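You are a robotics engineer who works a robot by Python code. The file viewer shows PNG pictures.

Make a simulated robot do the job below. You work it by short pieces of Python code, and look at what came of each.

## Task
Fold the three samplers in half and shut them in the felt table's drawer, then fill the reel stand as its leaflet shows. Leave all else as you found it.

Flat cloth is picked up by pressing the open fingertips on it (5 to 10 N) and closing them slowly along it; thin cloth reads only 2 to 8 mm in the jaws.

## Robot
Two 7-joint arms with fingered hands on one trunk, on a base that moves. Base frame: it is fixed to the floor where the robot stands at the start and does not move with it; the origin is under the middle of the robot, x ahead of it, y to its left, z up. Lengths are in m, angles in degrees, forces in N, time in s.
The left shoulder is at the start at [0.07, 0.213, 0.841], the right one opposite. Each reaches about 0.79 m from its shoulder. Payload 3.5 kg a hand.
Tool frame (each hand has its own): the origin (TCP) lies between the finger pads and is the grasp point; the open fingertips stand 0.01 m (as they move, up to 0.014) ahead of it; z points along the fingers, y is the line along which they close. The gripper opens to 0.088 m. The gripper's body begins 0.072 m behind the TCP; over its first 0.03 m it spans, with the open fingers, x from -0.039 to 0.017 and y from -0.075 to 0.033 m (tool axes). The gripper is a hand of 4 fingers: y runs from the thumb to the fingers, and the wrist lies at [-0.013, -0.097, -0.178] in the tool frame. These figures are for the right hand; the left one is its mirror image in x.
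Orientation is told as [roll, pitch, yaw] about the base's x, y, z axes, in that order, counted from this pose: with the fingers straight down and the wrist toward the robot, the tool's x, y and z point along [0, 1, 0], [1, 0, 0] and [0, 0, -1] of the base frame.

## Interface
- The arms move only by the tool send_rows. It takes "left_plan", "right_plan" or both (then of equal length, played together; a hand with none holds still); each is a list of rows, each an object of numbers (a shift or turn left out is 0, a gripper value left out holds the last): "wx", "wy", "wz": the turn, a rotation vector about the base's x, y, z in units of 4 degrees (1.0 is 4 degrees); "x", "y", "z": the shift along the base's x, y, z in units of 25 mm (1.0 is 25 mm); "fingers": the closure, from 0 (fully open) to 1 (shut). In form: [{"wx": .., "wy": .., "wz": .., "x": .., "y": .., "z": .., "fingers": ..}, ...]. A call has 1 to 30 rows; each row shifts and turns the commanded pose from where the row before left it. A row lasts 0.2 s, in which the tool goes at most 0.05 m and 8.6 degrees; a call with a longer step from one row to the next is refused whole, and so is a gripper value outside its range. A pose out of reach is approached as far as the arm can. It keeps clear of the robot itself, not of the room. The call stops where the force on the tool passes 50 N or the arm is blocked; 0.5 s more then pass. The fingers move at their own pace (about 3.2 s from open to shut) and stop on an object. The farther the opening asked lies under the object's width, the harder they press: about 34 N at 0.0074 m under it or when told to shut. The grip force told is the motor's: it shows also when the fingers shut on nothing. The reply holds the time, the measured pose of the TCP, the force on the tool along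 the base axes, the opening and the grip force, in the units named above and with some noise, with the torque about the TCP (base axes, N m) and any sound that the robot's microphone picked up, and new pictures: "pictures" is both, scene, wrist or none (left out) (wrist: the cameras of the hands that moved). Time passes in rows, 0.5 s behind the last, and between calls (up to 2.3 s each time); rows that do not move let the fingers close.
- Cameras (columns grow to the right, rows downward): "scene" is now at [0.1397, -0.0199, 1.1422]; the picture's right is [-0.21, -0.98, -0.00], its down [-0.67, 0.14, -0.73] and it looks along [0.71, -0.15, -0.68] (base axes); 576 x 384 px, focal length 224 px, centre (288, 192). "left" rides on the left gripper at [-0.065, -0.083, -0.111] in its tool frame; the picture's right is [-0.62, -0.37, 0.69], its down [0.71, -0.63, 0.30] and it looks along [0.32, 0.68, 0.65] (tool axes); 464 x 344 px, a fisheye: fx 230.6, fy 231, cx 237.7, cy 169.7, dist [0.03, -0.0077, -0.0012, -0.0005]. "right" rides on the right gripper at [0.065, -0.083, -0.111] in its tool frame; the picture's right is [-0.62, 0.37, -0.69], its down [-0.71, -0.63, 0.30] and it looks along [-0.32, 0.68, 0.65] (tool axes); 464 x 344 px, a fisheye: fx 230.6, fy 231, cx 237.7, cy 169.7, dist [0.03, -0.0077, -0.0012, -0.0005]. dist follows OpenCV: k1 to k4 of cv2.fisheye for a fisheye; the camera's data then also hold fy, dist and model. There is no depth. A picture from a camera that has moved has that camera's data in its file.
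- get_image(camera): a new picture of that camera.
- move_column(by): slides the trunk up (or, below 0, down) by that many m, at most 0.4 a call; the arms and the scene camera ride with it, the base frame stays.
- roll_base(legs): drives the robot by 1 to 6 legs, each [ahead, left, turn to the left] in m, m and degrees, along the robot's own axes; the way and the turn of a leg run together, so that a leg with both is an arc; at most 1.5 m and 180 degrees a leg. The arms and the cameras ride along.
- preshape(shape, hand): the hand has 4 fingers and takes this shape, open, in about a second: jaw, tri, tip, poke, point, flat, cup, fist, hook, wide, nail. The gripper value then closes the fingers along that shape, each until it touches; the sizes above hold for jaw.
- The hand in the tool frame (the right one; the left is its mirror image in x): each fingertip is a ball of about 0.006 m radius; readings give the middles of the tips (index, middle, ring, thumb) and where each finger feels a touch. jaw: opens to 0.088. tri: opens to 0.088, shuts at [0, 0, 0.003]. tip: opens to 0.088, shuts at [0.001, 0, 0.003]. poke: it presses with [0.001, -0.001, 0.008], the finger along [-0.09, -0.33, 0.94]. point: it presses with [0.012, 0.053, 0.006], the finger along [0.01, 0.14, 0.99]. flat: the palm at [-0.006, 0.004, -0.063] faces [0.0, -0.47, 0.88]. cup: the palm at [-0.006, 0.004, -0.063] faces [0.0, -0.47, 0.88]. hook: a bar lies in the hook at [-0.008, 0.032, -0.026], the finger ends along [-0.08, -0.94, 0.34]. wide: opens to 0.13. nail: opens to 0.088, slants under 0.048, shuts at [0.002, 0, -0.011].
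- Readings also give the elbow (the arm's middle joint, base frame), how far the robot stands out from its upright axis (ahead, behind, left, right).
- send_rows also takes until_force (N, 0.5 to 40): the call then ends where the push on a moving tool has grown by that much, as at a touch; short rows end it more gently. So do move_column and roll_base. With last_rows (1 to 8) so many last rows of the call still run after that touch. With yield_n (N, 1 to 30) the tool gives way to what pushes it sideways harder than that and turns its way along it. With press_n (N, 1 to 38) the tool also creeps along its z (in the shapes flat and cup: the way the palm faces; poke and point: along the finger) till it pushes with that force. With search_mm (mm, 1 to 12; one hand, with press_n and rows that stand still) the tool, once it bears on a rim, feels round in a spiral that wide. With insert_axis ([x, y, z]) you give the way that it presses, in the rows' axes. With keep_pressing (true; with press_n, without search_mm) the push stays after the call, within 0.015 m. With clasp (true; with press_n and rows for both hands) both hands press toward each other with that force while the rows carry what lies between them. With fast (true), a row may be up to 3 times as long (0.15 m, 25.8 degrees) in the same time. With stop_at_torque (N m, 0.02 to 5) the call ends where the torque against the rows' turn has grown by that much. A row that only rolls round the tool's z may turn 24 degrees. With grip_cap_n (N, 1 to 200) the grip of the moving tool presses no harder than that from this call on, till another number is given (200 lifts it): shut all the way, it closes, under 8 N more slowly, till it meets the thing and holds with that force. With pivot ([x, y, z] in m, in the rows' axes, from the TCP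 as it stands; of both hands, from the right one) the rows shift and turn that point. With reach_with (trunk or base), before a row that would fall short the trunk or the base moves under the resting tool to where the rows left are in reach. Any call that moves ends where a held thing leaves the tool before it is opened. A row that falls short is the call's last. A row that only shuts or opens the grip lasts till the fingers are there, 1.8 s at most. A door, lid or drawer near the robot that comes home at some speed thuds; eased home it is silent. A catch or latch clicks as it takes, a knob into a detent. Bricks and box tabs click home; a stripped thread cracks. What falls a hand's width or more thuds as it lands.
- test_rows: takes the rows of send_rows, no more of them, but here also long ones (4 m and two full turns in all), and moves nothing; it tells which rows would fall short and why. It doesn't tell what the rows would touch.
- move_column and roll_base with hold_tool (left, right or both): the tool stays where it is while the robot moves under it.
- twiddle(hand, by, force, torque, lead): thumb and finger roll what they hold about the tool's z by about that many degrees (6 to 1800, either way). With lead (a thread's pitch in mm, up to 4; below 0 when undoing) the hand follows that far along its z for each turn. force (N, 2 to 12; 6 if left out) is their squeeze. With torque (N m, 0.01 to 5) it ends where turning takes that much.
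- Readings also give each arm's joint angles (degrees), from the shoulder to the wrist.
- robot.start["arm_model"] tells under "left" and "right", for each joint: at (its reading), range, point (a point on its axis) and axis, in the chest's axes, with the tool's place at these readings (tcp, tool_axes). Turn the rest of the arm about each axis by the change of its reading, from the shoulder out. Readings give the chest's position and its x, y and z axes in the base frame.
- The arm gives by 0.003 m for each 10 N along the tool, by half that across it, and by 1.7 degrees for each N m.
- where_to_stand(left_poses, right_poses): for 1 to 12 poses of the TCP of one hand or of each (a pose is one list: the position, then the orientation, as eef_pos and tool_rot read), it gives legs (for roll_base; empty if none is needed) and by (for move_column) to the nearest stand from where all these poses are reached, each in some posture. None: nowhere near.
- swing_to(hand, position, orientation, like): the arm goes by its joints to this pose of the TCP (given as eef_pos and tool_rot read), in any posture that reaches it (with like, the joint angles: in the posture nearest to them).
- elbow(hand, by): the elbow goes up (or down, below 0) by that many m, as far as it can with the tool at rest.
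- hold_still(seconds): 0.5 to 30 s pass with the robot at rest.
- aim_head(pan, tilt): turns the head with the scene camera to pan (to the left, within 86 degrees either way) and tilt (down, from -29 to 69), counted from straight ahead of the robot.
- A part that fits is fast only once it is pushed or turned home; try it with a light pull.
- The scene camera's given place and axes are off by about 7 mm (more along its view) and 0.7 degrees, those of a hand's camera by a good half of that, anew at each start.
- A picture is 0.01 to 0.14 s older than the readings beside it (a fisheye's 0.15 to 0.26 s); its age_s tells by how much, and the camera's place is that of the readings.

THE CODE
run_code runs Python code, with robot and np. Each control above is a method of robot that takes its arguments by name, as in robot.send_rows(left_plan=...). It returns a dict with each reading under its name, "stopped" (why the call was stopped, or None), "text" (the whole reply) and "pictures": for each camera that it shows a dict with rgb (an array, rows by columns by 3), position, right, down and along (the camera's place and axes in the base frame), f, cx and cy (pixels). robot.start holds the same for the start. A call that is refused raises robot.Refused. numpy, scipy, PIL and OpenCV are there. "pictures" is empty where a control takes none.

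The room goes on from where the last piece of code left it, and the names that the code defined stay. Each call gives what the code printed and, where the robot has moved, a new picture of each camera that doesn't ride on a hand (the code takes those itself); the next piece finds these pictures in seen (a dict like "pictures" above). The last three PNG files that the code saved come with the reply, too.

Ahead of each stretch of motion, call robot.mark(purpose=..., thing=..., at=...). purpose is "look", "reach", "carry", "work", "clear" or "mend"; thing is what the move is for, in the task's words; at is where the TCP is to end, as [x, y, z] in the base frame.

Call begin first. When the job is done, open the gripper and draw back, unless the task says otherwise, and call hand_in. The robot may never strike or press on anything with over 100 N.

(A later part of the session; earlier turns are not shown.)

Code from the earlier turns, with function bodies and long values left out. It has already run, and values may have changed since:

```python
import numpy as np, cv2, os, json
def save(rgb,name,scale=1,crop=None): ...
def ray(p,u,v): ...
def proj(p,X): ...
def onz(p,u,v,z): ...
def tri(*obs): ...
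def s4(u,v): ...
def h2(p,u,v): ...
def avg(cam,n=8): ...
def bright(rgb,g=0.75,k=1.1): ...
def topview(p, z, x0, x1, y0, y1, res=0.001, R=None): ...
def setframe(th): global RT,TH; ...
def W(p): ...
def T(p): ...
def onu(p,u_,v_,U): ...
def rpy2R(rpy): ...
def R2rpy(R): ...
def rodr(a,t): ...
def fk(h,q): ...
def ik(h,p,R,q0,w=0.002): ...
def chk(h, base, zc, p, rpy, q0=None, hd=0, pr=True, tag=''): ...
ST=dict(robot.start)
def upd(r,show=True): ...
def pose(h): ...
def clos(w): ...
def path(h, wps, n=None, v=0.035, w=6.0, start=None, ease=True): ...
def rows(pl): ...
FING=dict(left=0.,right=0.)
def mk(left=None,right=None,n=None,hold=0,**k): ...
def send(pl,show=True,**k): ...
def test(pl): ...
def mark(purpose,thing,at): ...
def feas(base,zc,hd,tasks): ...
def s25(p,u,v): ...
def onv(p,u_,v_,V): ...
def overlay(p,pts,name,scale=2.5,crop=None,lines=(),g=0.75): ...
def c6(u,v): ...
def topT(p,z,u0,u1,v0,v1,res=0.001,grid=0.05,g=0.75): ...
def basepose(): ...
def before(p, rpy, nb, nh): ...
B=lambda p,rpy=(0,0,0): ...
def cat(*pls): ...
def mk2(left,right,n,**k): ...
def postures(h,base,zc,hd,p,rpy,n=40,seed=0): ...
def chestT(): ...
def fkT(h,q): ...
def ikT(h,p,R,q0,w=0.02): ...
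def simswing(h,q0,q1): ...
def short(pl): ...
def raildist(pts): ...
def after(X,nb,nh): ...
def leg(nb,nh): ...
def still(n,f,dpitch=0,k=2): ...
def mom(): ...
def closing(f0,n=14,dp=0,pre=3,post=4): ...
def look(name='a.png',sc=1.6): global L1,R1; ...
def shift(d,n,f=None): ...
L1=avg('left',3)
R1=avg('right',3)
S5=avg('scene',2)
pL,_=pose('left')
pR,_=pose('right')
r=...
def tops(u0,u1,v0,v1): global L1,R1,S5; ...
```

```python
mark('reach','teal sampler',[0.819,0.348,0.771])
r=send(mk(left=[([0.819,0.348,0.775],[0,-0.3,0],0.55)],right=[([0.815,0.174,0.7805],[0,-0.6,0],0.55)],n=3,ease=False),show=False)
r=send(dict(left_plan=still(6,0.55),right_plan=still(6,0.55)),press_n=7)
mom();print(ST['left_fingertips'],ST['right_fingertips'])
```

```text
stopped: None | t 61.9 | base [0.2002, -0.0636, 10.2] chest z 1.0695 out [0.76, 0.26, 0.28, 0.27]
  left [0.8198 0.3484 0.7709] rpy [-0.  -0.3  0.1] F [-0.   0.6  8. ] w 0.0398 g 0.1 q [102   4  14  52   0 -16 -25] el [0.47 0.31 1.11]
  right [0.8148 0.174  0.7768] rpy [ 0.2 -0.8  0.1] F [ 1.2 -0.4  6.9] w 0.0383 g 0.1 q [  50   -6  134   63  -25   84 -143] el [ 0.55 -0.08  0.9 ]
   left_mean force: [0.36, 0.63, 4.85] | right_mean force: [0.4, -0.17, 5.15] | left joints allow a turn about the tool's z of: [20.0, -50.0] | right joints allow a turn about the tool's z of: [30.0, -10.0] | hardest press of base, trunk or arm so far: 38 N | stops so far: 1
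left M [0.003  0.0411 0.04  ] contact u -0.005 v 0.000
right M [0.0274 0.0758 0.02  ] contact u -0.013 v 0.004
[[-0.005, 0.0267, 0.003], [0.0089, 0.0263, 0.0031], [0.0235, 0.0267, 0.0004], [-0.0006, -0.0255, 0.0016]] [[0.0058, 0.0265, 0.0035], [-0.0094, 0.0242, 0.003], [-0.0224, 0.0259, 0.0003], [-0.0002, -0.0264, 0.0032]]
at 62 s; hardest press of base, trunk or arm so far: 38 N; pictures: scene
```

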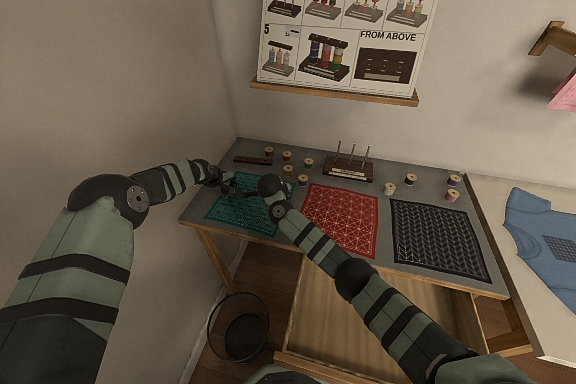

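```python
mark('work','teal sampler',[0.819,0.348,0.771])
r=send(dict(left_plan=still(11,1.0),right_plan=still(11,1.0)),press_n=7)
mom();print(ST['left_fingertips'],ST['right_fingertips'])
tops(0.66,0.98,0.10,0.42)
```

```text
stopped: stopped in row 1 (right hand): the held thing left the tool; the commanded pose is now the measured one | t 64.2 | base [0.2002, -0.0636, 10.2] chest z 1.0694 out [0.74, 0.26, 0.29, 0.27]
  left [0.8205 0.348  0.7695] rpy [-0.1 -0.4  0. ] F [ 0.4 -0.3  0.7] w 0.0034 g 33.9 q [102   4  14  52  -1 -16 -25] el [0.47 0.31 1.11]
  right [0.8148 0.1754 0.776 ] rpy [ 0.  -0.9  0.2] F [0.9 1.5 3.8] w 0.0 g 0.1 q [  50   -6  134   63  -25   85 -143] el [ 0.55 -0.08  0.9 ]
   left joints allow a turn about the tool's z of: [20.0, -50.0] | right joints allow a turn about the tool's z of: [30.0, -10.0] | hardest press of base, trunk or arm so far: 38 N | stops so far: 1
left M [-0.0445  0.0227  0.    ] contact u -0.037 v -0.064
right M [0.0099 0.0017 0.    ] contact u -0.002 v 0.003
[[-0.0089, 0.0009, -0.0022], [0.009, -0.0087, -0.0024], [0.0227, 0.0042, 0.0002], [-0.0027, 0.0173, -0.0121]] [[0.0041, 0.009, 0.0037], [-0.0089, -0.0007, 0.0038], [-0.0226, 0.0026, 0.0012], [0.0015, -0.0017, 0.001]]
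at 66 s; hardest press of base, trunk or arm so far: 38 N; pictures: scene, a.png, b.png, c.png
```

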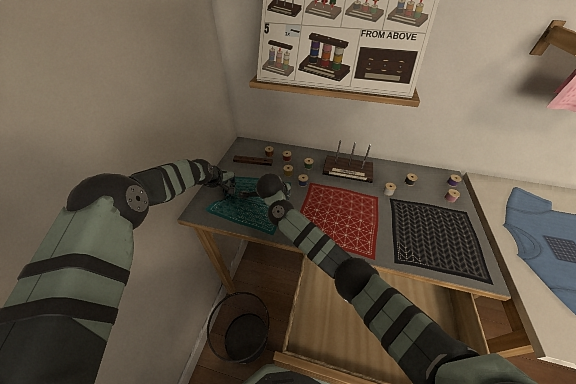

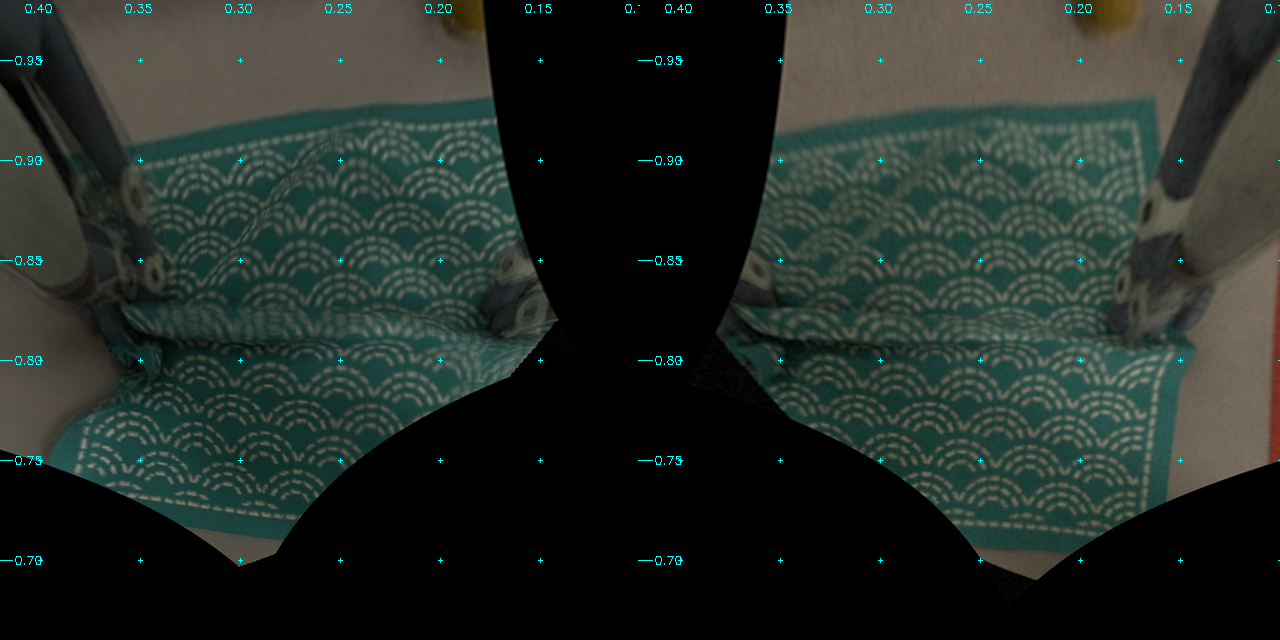

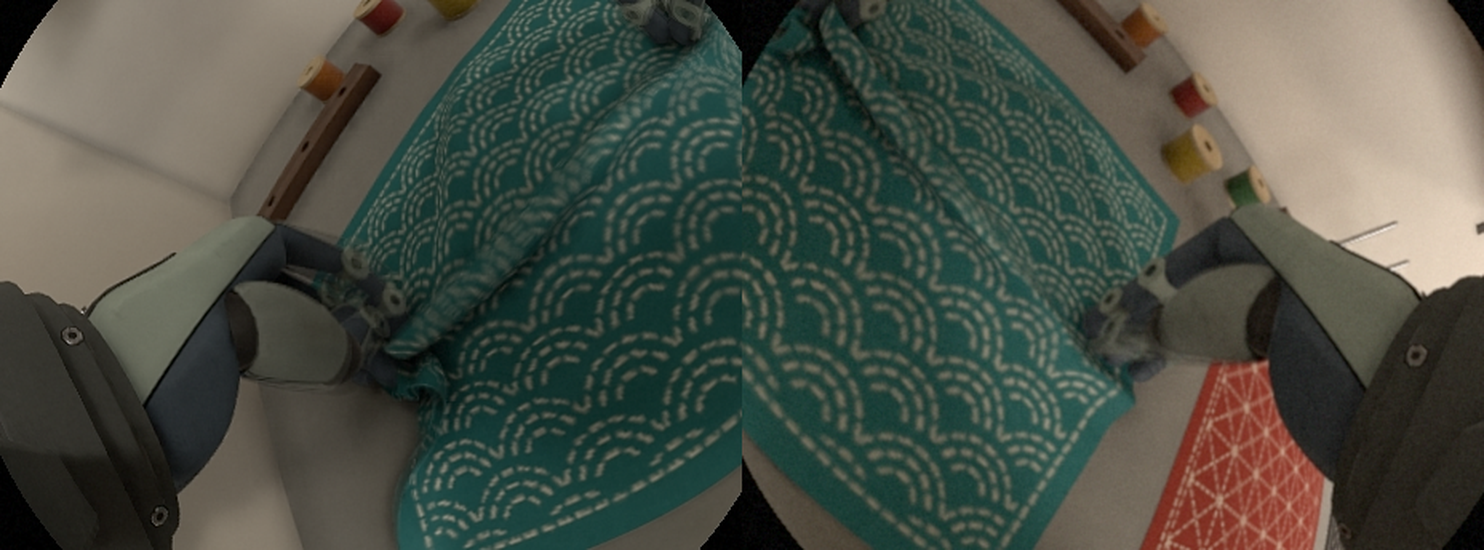

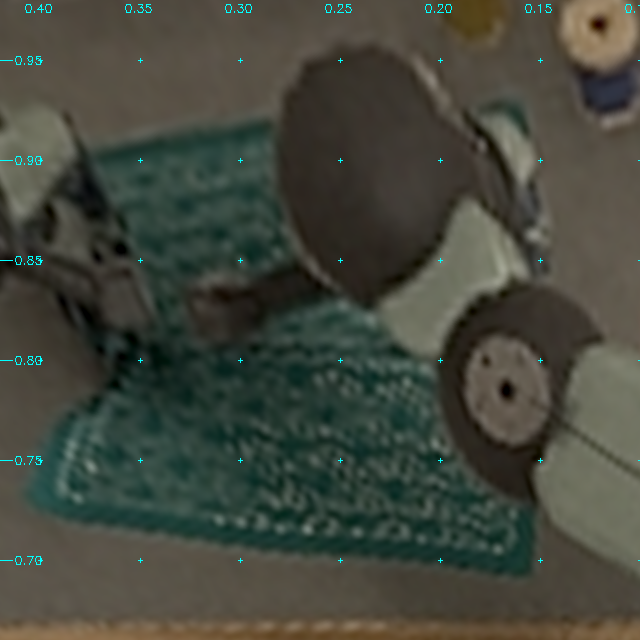

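```python
r=upd(robot.hold_still(seconds=0.5));print(ST['left_fingertips'],ST['right_fingertips'])
def closeup(name='a.png'):
    global L1,R1
    L1=avg('left',1);R1=avg('right',1)
    save(np.hstack([bright(L1['rgb'],0.55)[110:330,150:370],bright(R1['rgb'],0.55)[110:330,110:330]]),name,3.4)
closeup()
r=robot.get_image(camera='left');print(r['text'])
closeup('b.png')
```

```text
stopped: None | t 68.5 | base [0.2002, -0.0636, 10.2] chest z 1.0695 out [0.74, 0.26, 0.29, 0.27]
  left [0.8209 0.3483 0.7692] rpy [-0.1 -0.3  0. ] F [ 0.1 -0.5  0.3] w 0.0 g 33.4 q [102   4  14  52  -1 -16 -25] el [0.47 0.31 1.11]
  right [0.8156 0.1747 0.7751] rpy [ 0.  -0.8  0.1] F [2.1 1.  2.7] w 0.0 g 33.6 q [  50   -6  134   63  -25   85 -143] el [ 0.55 -0.08  0.9 ]
   left_mean force: [-0.08, -0.42, 0.25] | right_mean force: [2.32, 0.54, 2.77] | hardest press of base, trunk or arm so far: 38 N | stops so far: 1
[[-0.0043, -0.0046, -0.0023], [0.0084, -0.0109, -0.0024], [0.023, -0.002, 0.0001], [0.0012, 0.02, -0.0116]] [[0.0051, -0.0014, 0.0026], [-0.0083, -0.0074, -0.0013], [-0.0239, -0.0024, 0.0005], [-0.0019, 0.0154, -0.0036]]
taken
at 70 s; hardest press of base, trunk or arm so far: 38 N; pictures: scene, a.png, b.png
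```

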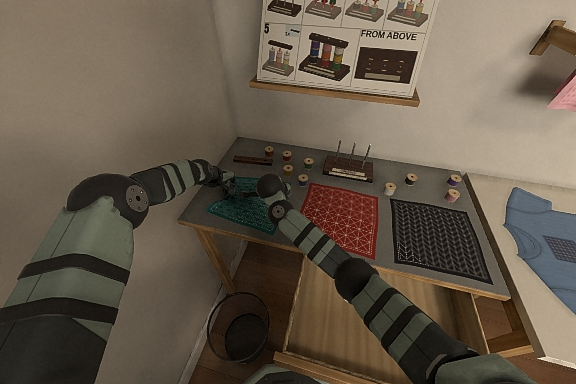

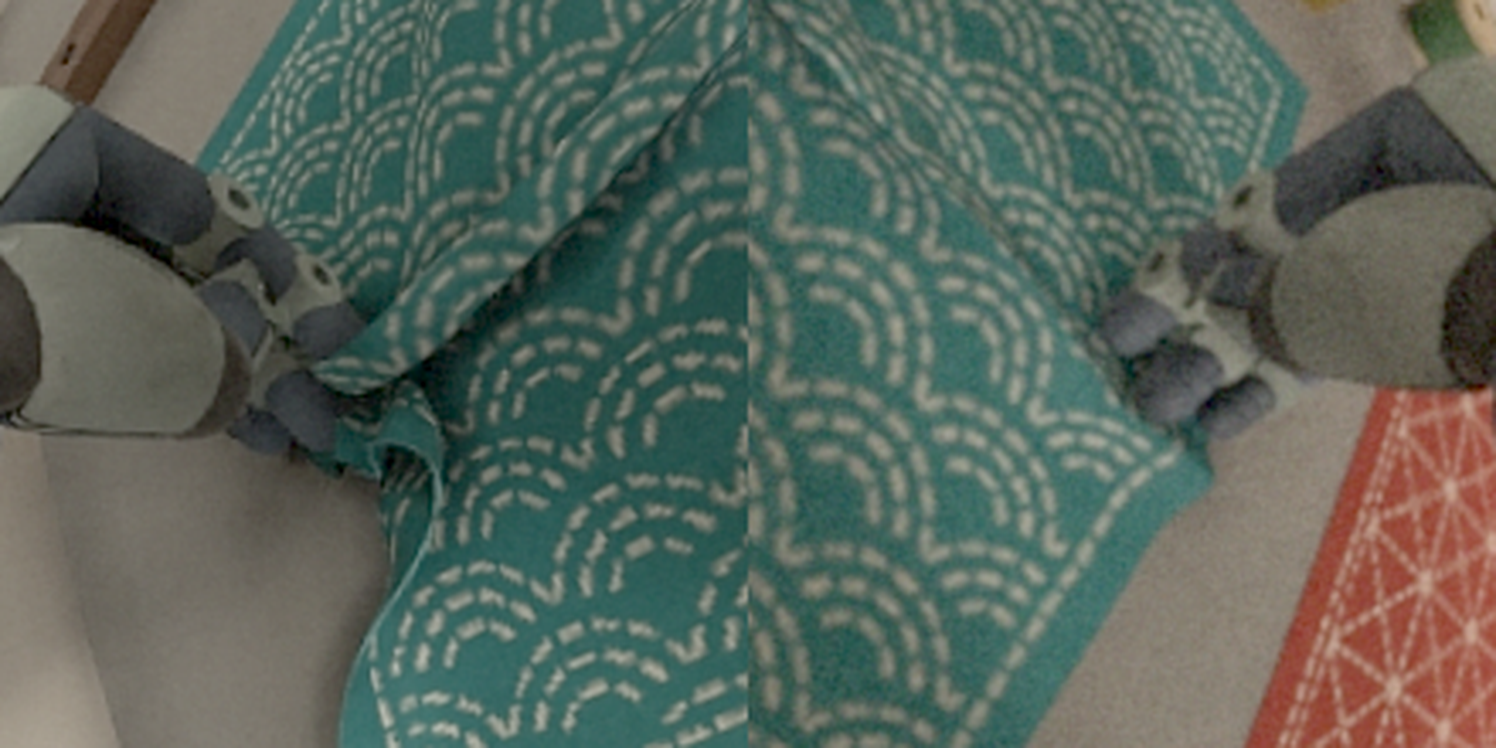

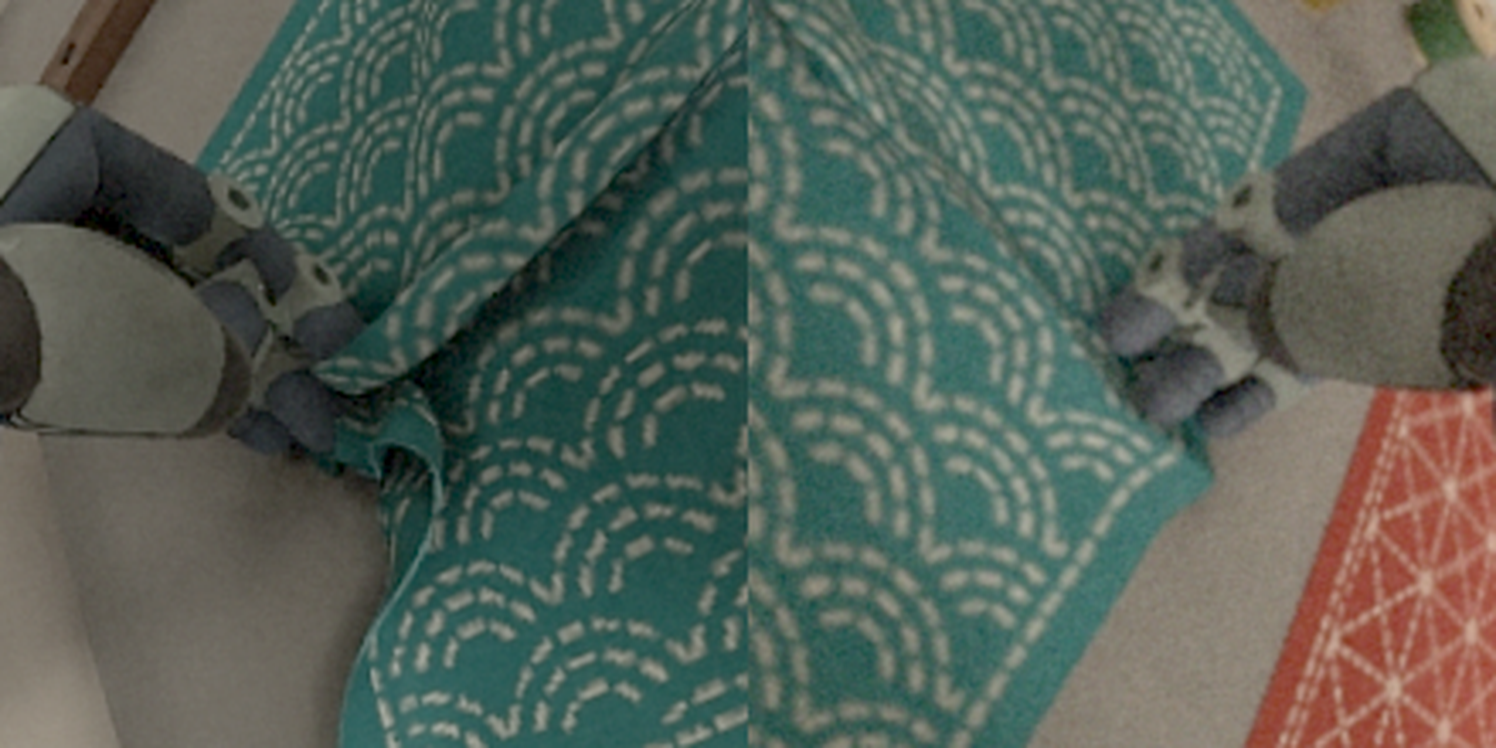

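```python
mark('work','teal sampler',[0.82,0.348,0.796])
r=send(dict(left_plan=shift([0,0,0.027],4,1.0),right_plan=shift([0,0,0.026],4,1.0)))
print(ST['left_fingertips'],ST['right_fingertips'])
closeup('a.png');save(np.hstack([bright(L1['rgb']),bright(R1['rgb'])]),'b.png',1.6)
S5=avg('scene',1);save(bright(S5['rgb']),'c.png',6,(180,130,340,260))
```

```text
stopped: None | t 71.6 | base [0.2002, -0.0636, 10.2] chest z 1.0695 out [0.74, 0.26, 0.29, 0.27]
  left [0.821  0.3483 0.7965] rpy [-0.1 -0.3  0. ] F [0. 0. 0.] w 0.0 g 33.8 q [107   4  14  55   0 -18 -25] el [0.47 0.31 1.13]
  right [0.8146 0.1743 0.7999] rpy [-0.1 -0.7  0.1] F [ 0.1  0.3 -0.4] w 0.0 g 3.3 q [  52   -5  134   65  -24   89 -143] el [ 0.56 -0.08  0.91]
   left joints allow a turn about the tool's z of: [30.0, -50.0] | right joints allow a turn about the tool's z of: [40.0, -10.0] | hardest press of base, trunk or arm so far: 38 N | stops so far: 1
[[-0.0043, -0.0046, -0.0023], [0.0084, -0.0109, -0.0024], [0.023, -0.002, 0.0001], [0.0012, 0.02, -0.0116]] [[0.0058, 0.0017, 0.0029], [-0.0087, -0.0086, -0.0017], [-0.0236, 0.0013, -0.0007], [-0.0021, 0.0093, -0.0021]]
at 72 s; hardest press of base, trunk or arm so far: 38 N; pictures: scene, a.png, b.png, c.png
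```

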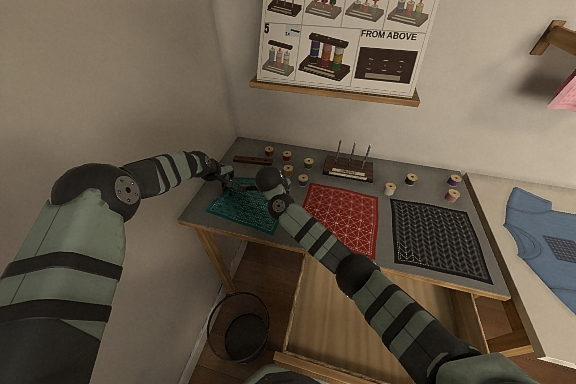

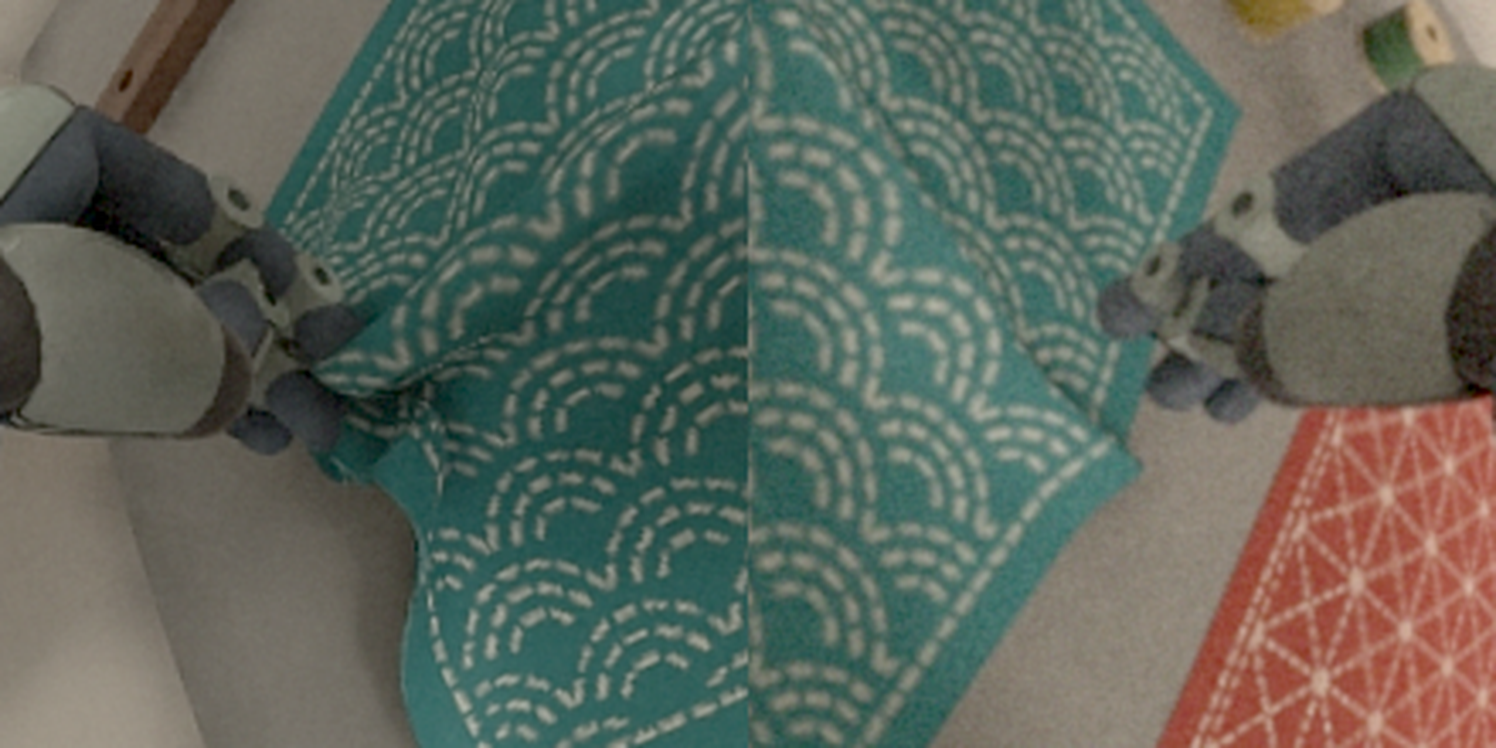

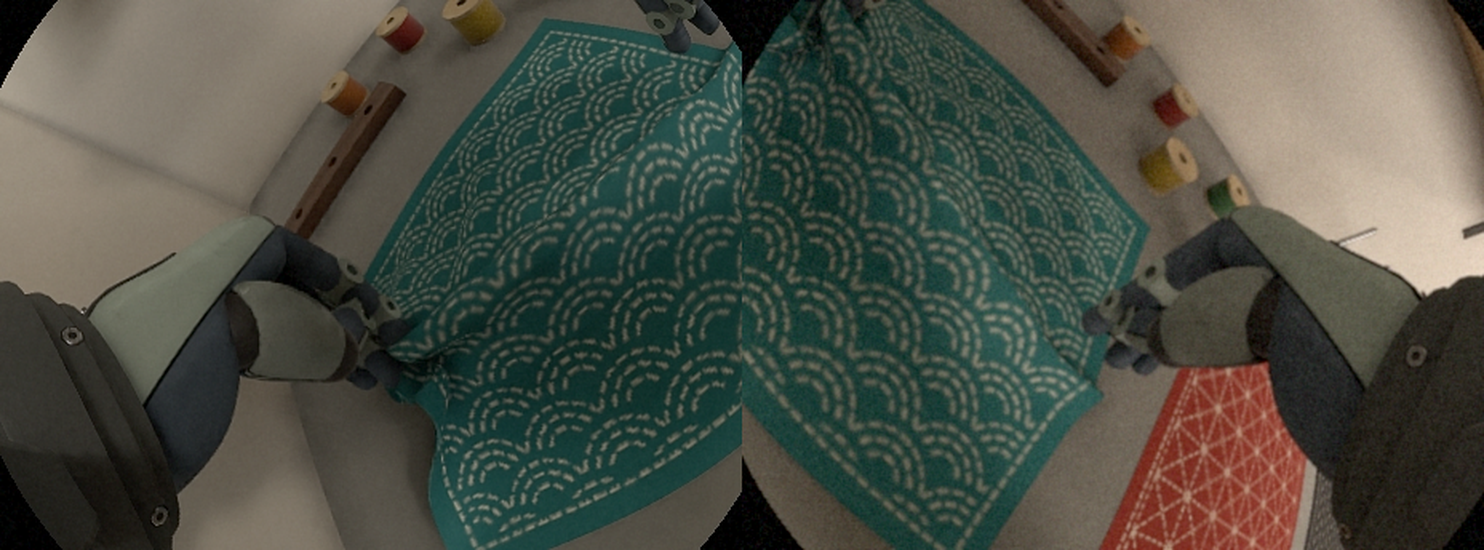

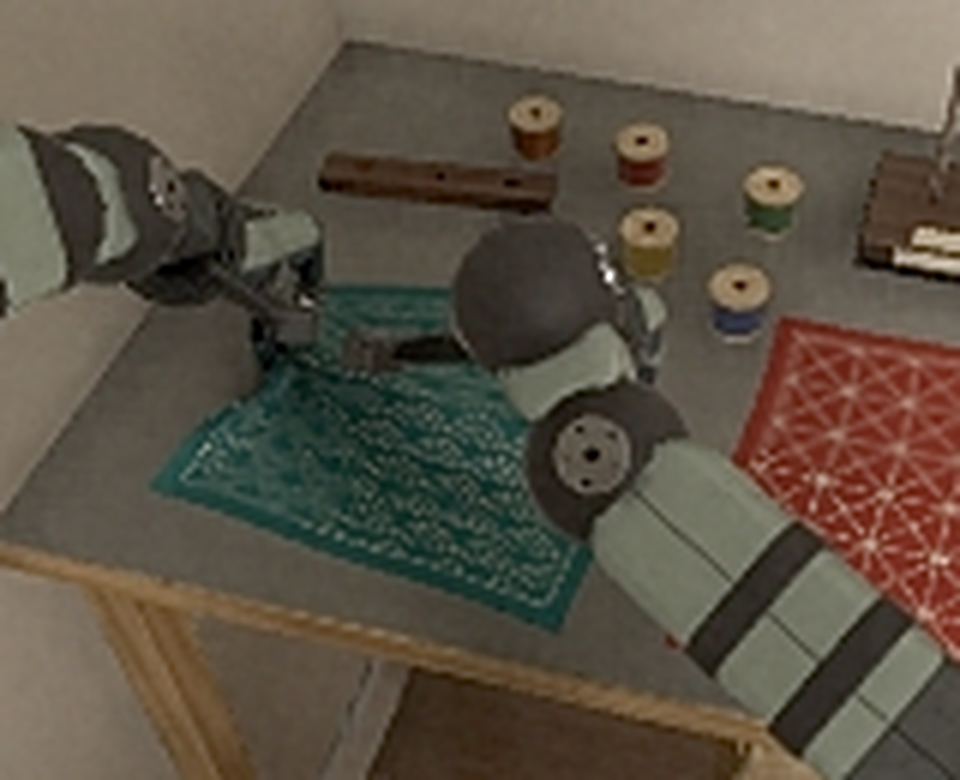

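```python
L1=avg('left',1);R1=avg('right',1);S5=avg('scene',1)
save(np.hstack([topT(L1,0.763,0.66,0.98,0.10,0.42,0.0005),topT(R1,0.768,0.66,0.98,0.10,0.42,0.0005)]),'a.png')
save(topT(S5,0.768,0.66,0.98,0.10,0.42,0.0005),'c.png')
```

```text
at 72 s; hardest press of base, trunk or arm so far: 38 N; pictures: a.png, c.png
```

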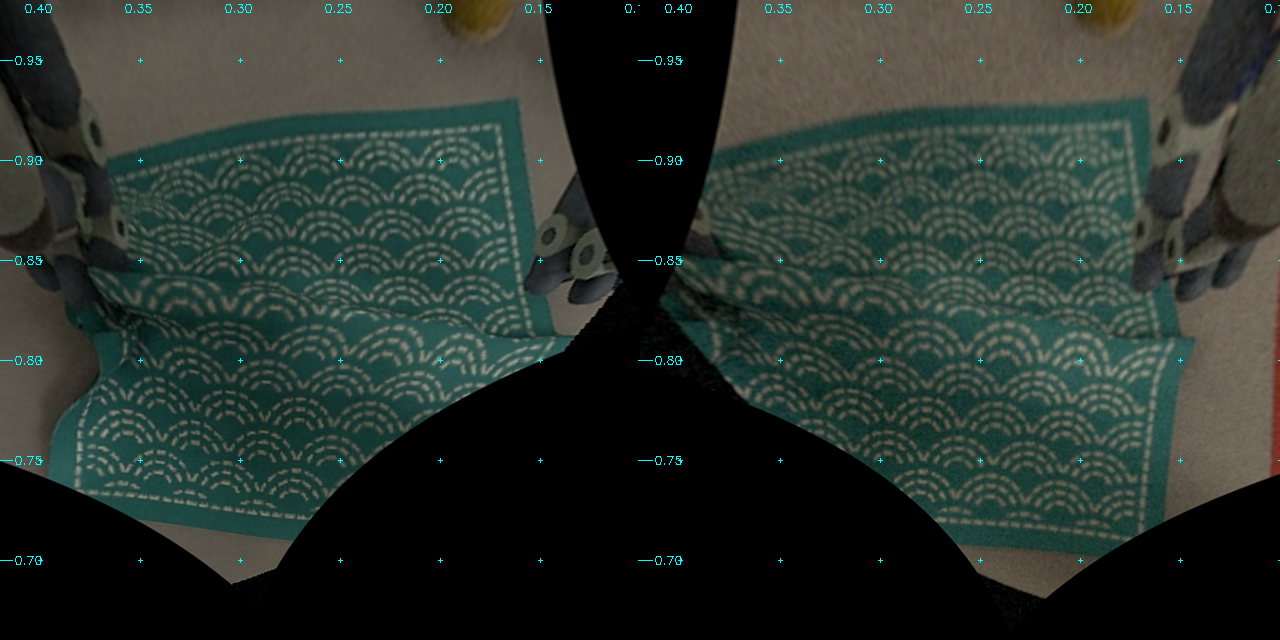

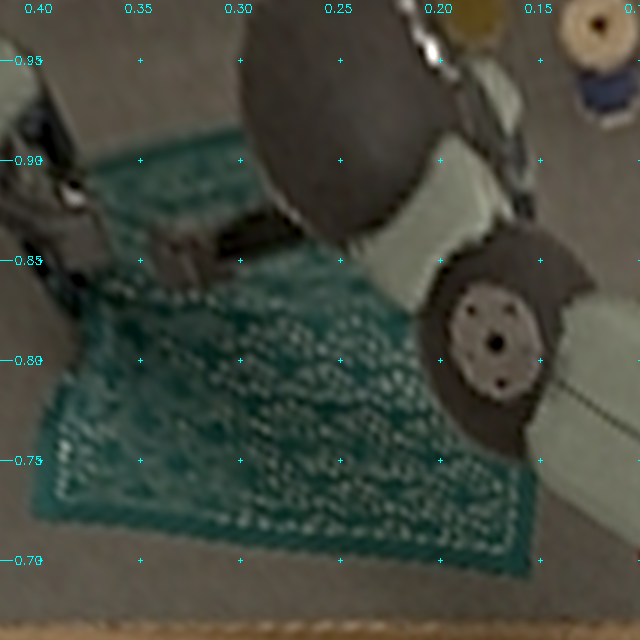

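```python
mark('mend','teal sampler',[0.816,0.179,0.777])
send(dict(right_plan=[dict(fingers=0.35)]),show=False)
r=send(mk(right=[([0.816,0.179,0.781],[0,-0.6,0],0.35)],n=4,ease=False),show=False)
r=send(dict(right_plan=still(5,0.35)),press_n=5.5)
mom();print(ST['right_fingertips'])
r=send(dict(right_plan=still(20,1.0)),press_n=5.5,grip_cap_n=7)
mom();print(ST['right_fingertips'])
closeup('a.png')
```

```text
stopped: None | t 76.3 | base [0.2002, -0.0636, 10.2] chest z 1.0695 out [0.74, 0.26, 0.29, 0.27]
  left [0.8207 0.3478 0.7962] rpy [-0.1 -0.3 -0.1] F [ 0.  -0.1  0. ] w 0.0 g 34.6 q [107   4  14  55   0 -18 -25] el [0.47 0.31 1.13]
  right [0.8165 0.1792 0.7759] rpy [ 0. -1.  0.] F [ 1.2 -1.4  5.5] w 0.0545 g 0.0 q [  51   -6  134   61  -24   84 -142] el [ 0.55 -0.07  0.9 ]
   left_mean force: [0.01, -0.07, -0.04] | right_mean force: [0.39, -0.79, 3.29] | right joints allow a turn about the tool's z of: [30.0, -10.0] | hardest press of base, trunk or arm so far: 38 N | stops so far: 1
left M [0.0197 0.0034 0.    ] contact u -0.007 v 0.039
right M [-0.036  -0.0265 -0.06  ] contact u 0.003 v -0.007
[[0.0044, 0.0337, 0.0026], [-0.0099, 0.0357, 0.0032], [-0.0227, 0.0349, -0.0005], [0.0, -0.0353, 0.002]]
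stopped: None | t 83.2 | base [0.2002, -0.0636, 10.2] chest z 1.0695 out [0.74, 0.26, 0.29, 0.27]
  left [0.8207 0.3479 0.7963] rpy [-0.1 -0.3 -0.1] F [-0.2 -0.  -0.1] w 0.0 g 34.1 q [107   4  14  55   0 -18 -25] el [0.47 0.31 1.13]
  right [0.817  0.18   0.7772] rpy [ 0.2 -0.9  0.2] F [ 1.4 -1.   6.4] w 0.0034 g 7.3 q [  51   -6  134   61  -23   84 -142] el [ 0.55 -0.07  0.9 ]
   left_mean force: [-0.18, -0.05, -0.14] | right_mean force: [2.23, -0.41, 5.65] | right joints allow a turn about the tool's z of: [30.0, -10.0] | hardest press of base, trunk or arm so far: 38 N | stops so far: 1
left M [-0.0146 -0.033   0.    ] contact u 0.070 v -0.029
right M [-0.0381  0.0441  0.03  ] contact u -0.009 v -0.006
[[0.0046, 0.0101, 0.0018], [-0.0097, 0.0002, 0.0039], [-0.0227, -0.0006, 0.0005], [0.0007, -0.0051, 0.0011]]
at 83 s; hardest press of base, trunk or arm so far: 38 N; pictures: scene, a.png
```

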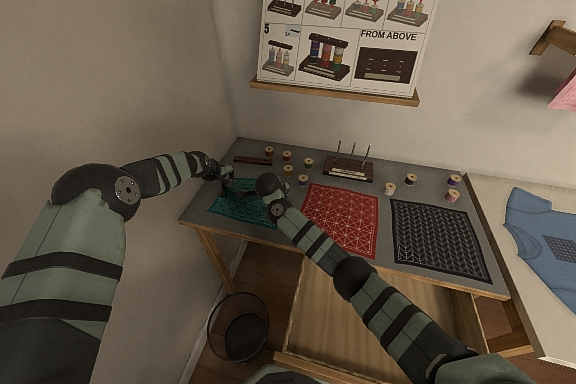

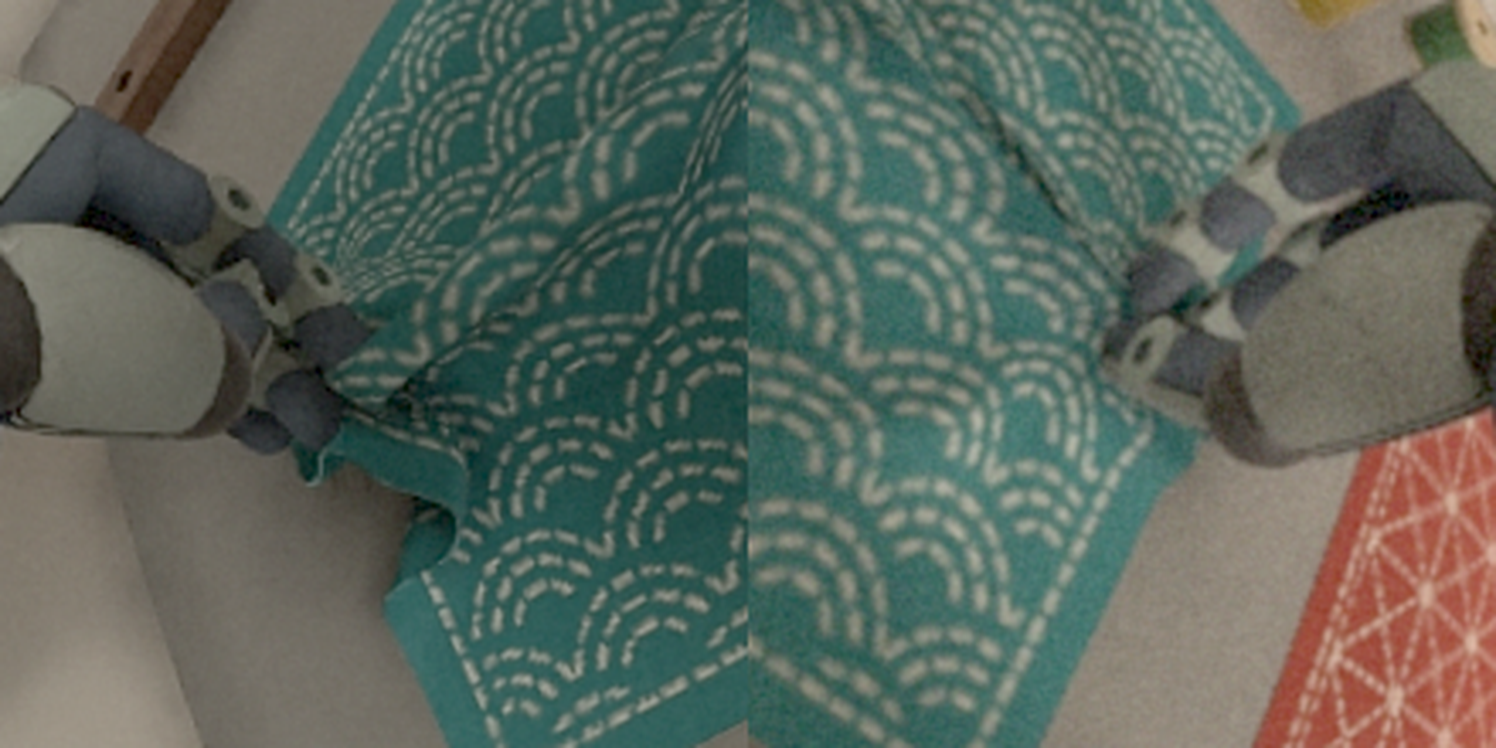

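```python
R1=avg('right',1);L1=avg('left',1)
save(np.hstack([topT(L1,0.763,0.66,0.98,0.10,0.42,0.0005),topT(R1,0.768,0.66,0.98,0.10,0.42,0.0005)]),'c.png')
mark('work','teal sampler',[0.82,0.348,0.81])
r=send(mk(left=[([0.82,0.348,0.81],None,1.0)],right=[([0.817,0.177,0.815],None,1.0)],n=5,ease=False))
print(ST['left_fingertips'],ST['right_fingertips'])
closeup('a.png');save(np.hstack([bright(L1['rgb']),bright(R1['rgb'])]),'b.png',1.6)
```

```text
stopped: stopped in row 5 (right hand): the held thing left the tool; the commanded pose is now the measured one | t 84.3 | base [0.2002, -0.0636, 10.2] chest z 1.0695 out [0.74, 0.26, 0.29, 0.27]
  left [0.8206 0.3476 0.8072] rpy [-0.1 -0.3 -0.1] F [-0.1 -0.1 -0.3] w 0.0 g 28.6 q [108   4  14  56   0 -18 -25] el [0.47 0.31 1.14]
  right [0.8163 0.1763 0.8045] rpy [-0.  -0.7  0.1] F [ 0.4  0.3 -0.6] w 0.0 g 0.1 q [  53   -5  135   65  -22   89 -142] el [ 0.56 -0.08  0.91]
   left joints allow a turn about the tool's z of: [30.0, -50.0] | right joints allow a turn about the tool's z of: [30.0, -10.0] | hardest press of base, trunk or arm so far: 38 N | stops so far: 1
[[-0.0043, -0.0046, -0.0023], [0.0084, -0.0109, -0.0024], [0.023, -0.002, 0.0001], [0.0012, 0.02, -0.0116]] [[0.0047, 0.0114, 0.0037], [-0.0089, -0.0011, 0.0034], [-0.0225, -0.0004, 0.0002], [0.0009, -0.0053, 0.0018]]
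at 84 s; hardest press of base, trunk or arm so far: 38 N; pictures: scene, c.png, a.png, b.png
```

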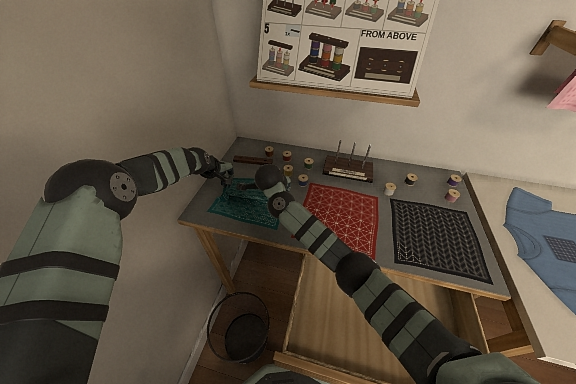

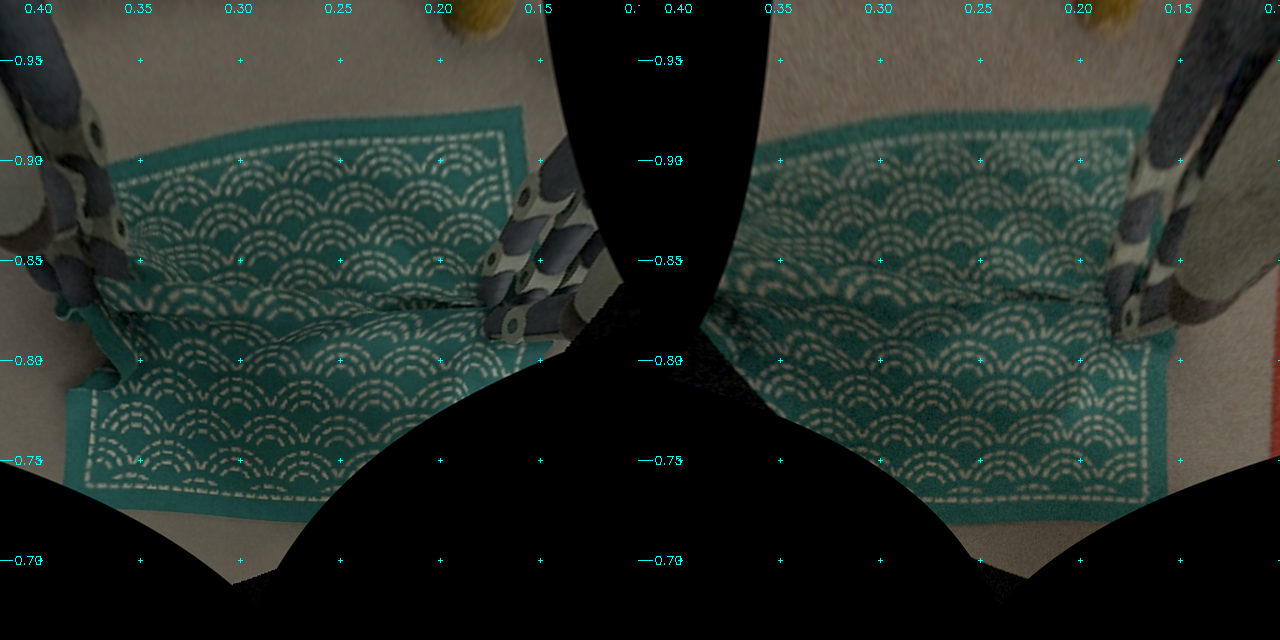

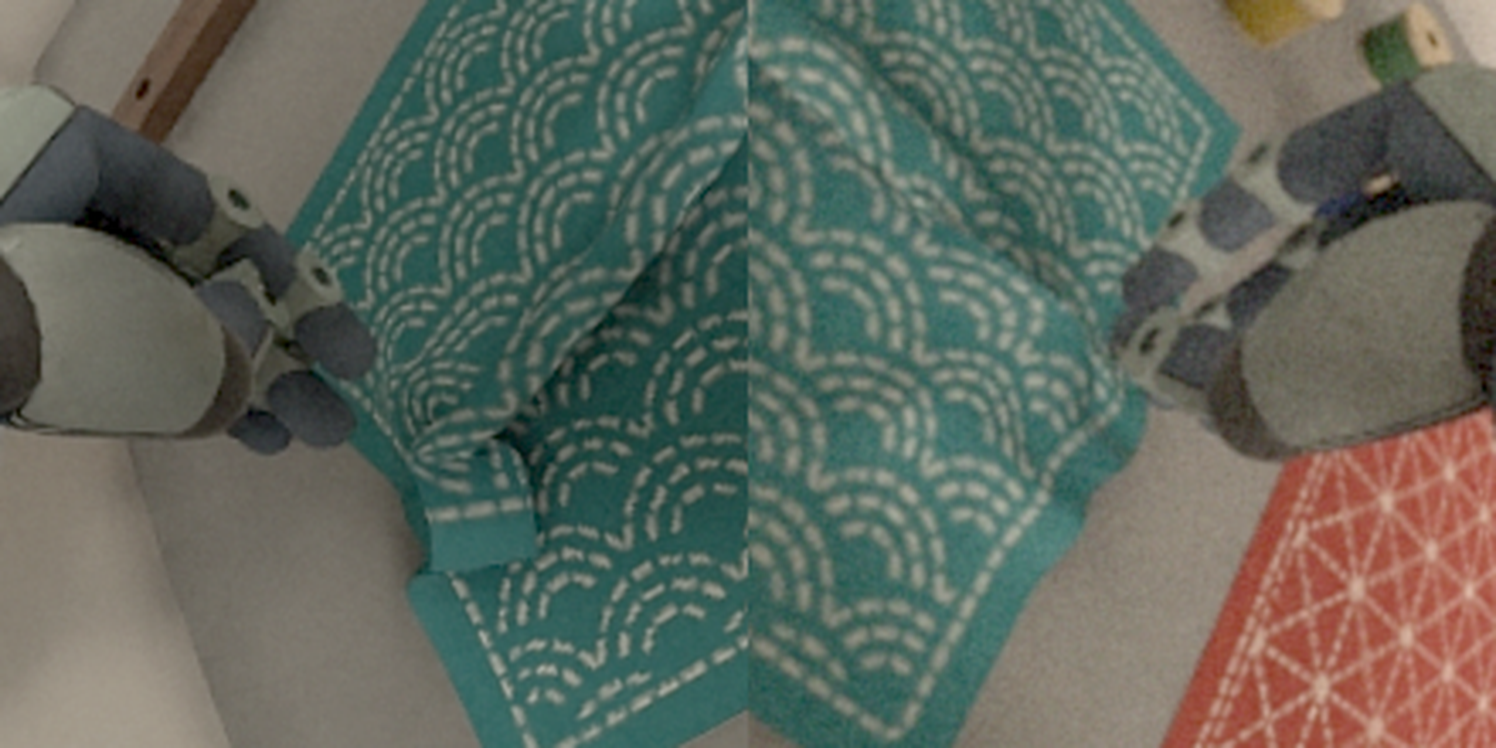

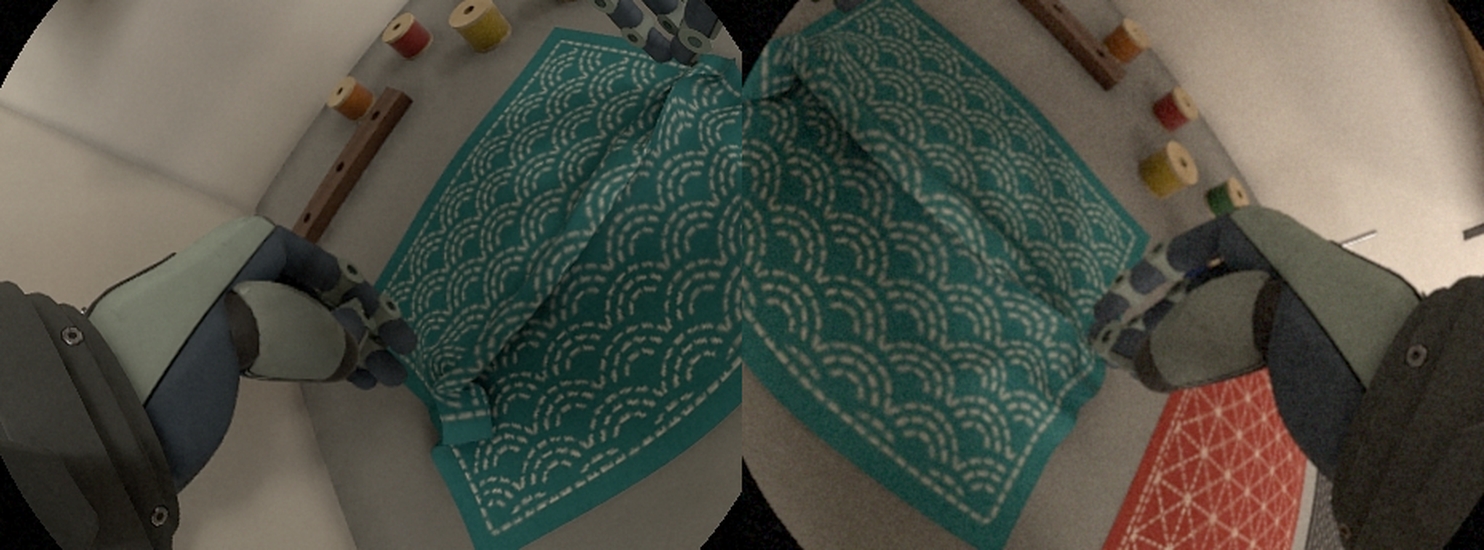

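```python
r=upd(robot.hold_still(seconds=0.5));print(ST['left_fingertips'],ST['right_fingertips'])
mark('mend','teal sampler',[0.81,0.342,0.777])
r=send(dict(left_plan=[dict(fingers=0.3)],right_plan=[dict(fingers=0.2)]))
print(ST['left_fingertips'],ST['right_fingertips'])
def tops(u0,u1,v0,v1):
    global L1,R1,S5
    L1=avg('left',1);R1=avg('right',1);S5=avg('scene',1)
    save(np.hstack([topT(L1,0.763,u0,u1,v0,v1,0.0005),topT(R1,0.768,u0,u1,v0,v1,0.0005)]),'a.png')
    save(np.hstack([bright(L1['rgb']),bright(R1['rgb'])]),'b.png',1.6)
    save(topT(S5,0.768,u0,u1,v0,v1,0.0005),'c.png')
tops(0.66,0.98,0.10,0.42)
```

```text
stopped: None | t 84.8 | base [0.2002, -0.0636, 10.2] chest z 1.0695 out [0.74, 0.26, 0.29, 0.27]
  left [0.8205 0.3478 0.807 ] rpy [-0.1 -0.3 -0.1] F [-0.2 -0.   0. ] w 0.0 g 3.7 q [108   5  14  56   0 -18 -25] el [0.47 0.31 1.14]
  right [0.8163 0.1763 0.804 ] rpy [ 0.  -0.6  0.1] F [ 0.1  0.3 -0.8] w 0.0 g 3.0 q [  53   -5  135   65  -22   89 -142] el [ 0.56 -0.08  0.91]
   left_mean force: [-0.17, -0.04, -0.05] | right_mean force: [0.16, 0.34, -0.58] | hardest press of base, trunk or arm so far: 38 N | stops so far: 1
[[-0.0068, -0.0003, -0.0011], [0.0085, -0.0054, 0.0], [0.0231, 0.0017, -0.0006], [0.0002, 0.014, -0.0054]] [[0.0061, 0.0043, 0.0035], [-0.0087, 0.0024, 0.0031], [-0.023, 0.0025, -0.0008], [-0.0001, -0.0034, 0.0027]]
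stopped: None | t 86.3 | base [0.2002, -0.0636, 10.2] chest z 1.0695 out [0.76, 0.26, 0.29, 0.27]
  left [0.8204 0.3478 0.8068] rpy [-0.1 -0.3 -0.1] F [-0.2 -0.   0. ] w 0.0607 g 0.0 q [108   5  14  56   0 -18 -25] el [0.47 0.31 1.14]
  right [0.816  0.1765 0.8037] rpy [ 0.  -0.6  0.1] F [ 0.1  0.4 -0.8] w 0.0701 g 0.1 q [  53   -5  135   65  -22   89 -142] el [ 0.56 -0.08  0.91]
   left_mean force: [-0.16, -0.04, -0.05] | right_mean force: [0.18, 0.39, -0.61] | left joints allow a turn about the tool's z of: [30.0, -50.0] | right joints allow a turn about the tool's z of: [30.0, -10.0] | hardest press of base, trunk or arm so far: 38 N | stops so far: 1
[[-0.0058, 0.0366, 0.0025], [0.01, 0.0368, 0.0026], [0.0228, 0.0372, 0.001], [0.0018, -0.0375, 0.0031]] [[0.0051, 0.0406, 0.0036], [-0.0096, 0.0419, 0.0029], [-0.0236, 0.0409, -0.0002], [0.0, -0.0419, 0.0022]]
at 86 s; hardest press of base, trunk or arm so far: 38 N; pictures: scene, a.png, b.png, c.png
```

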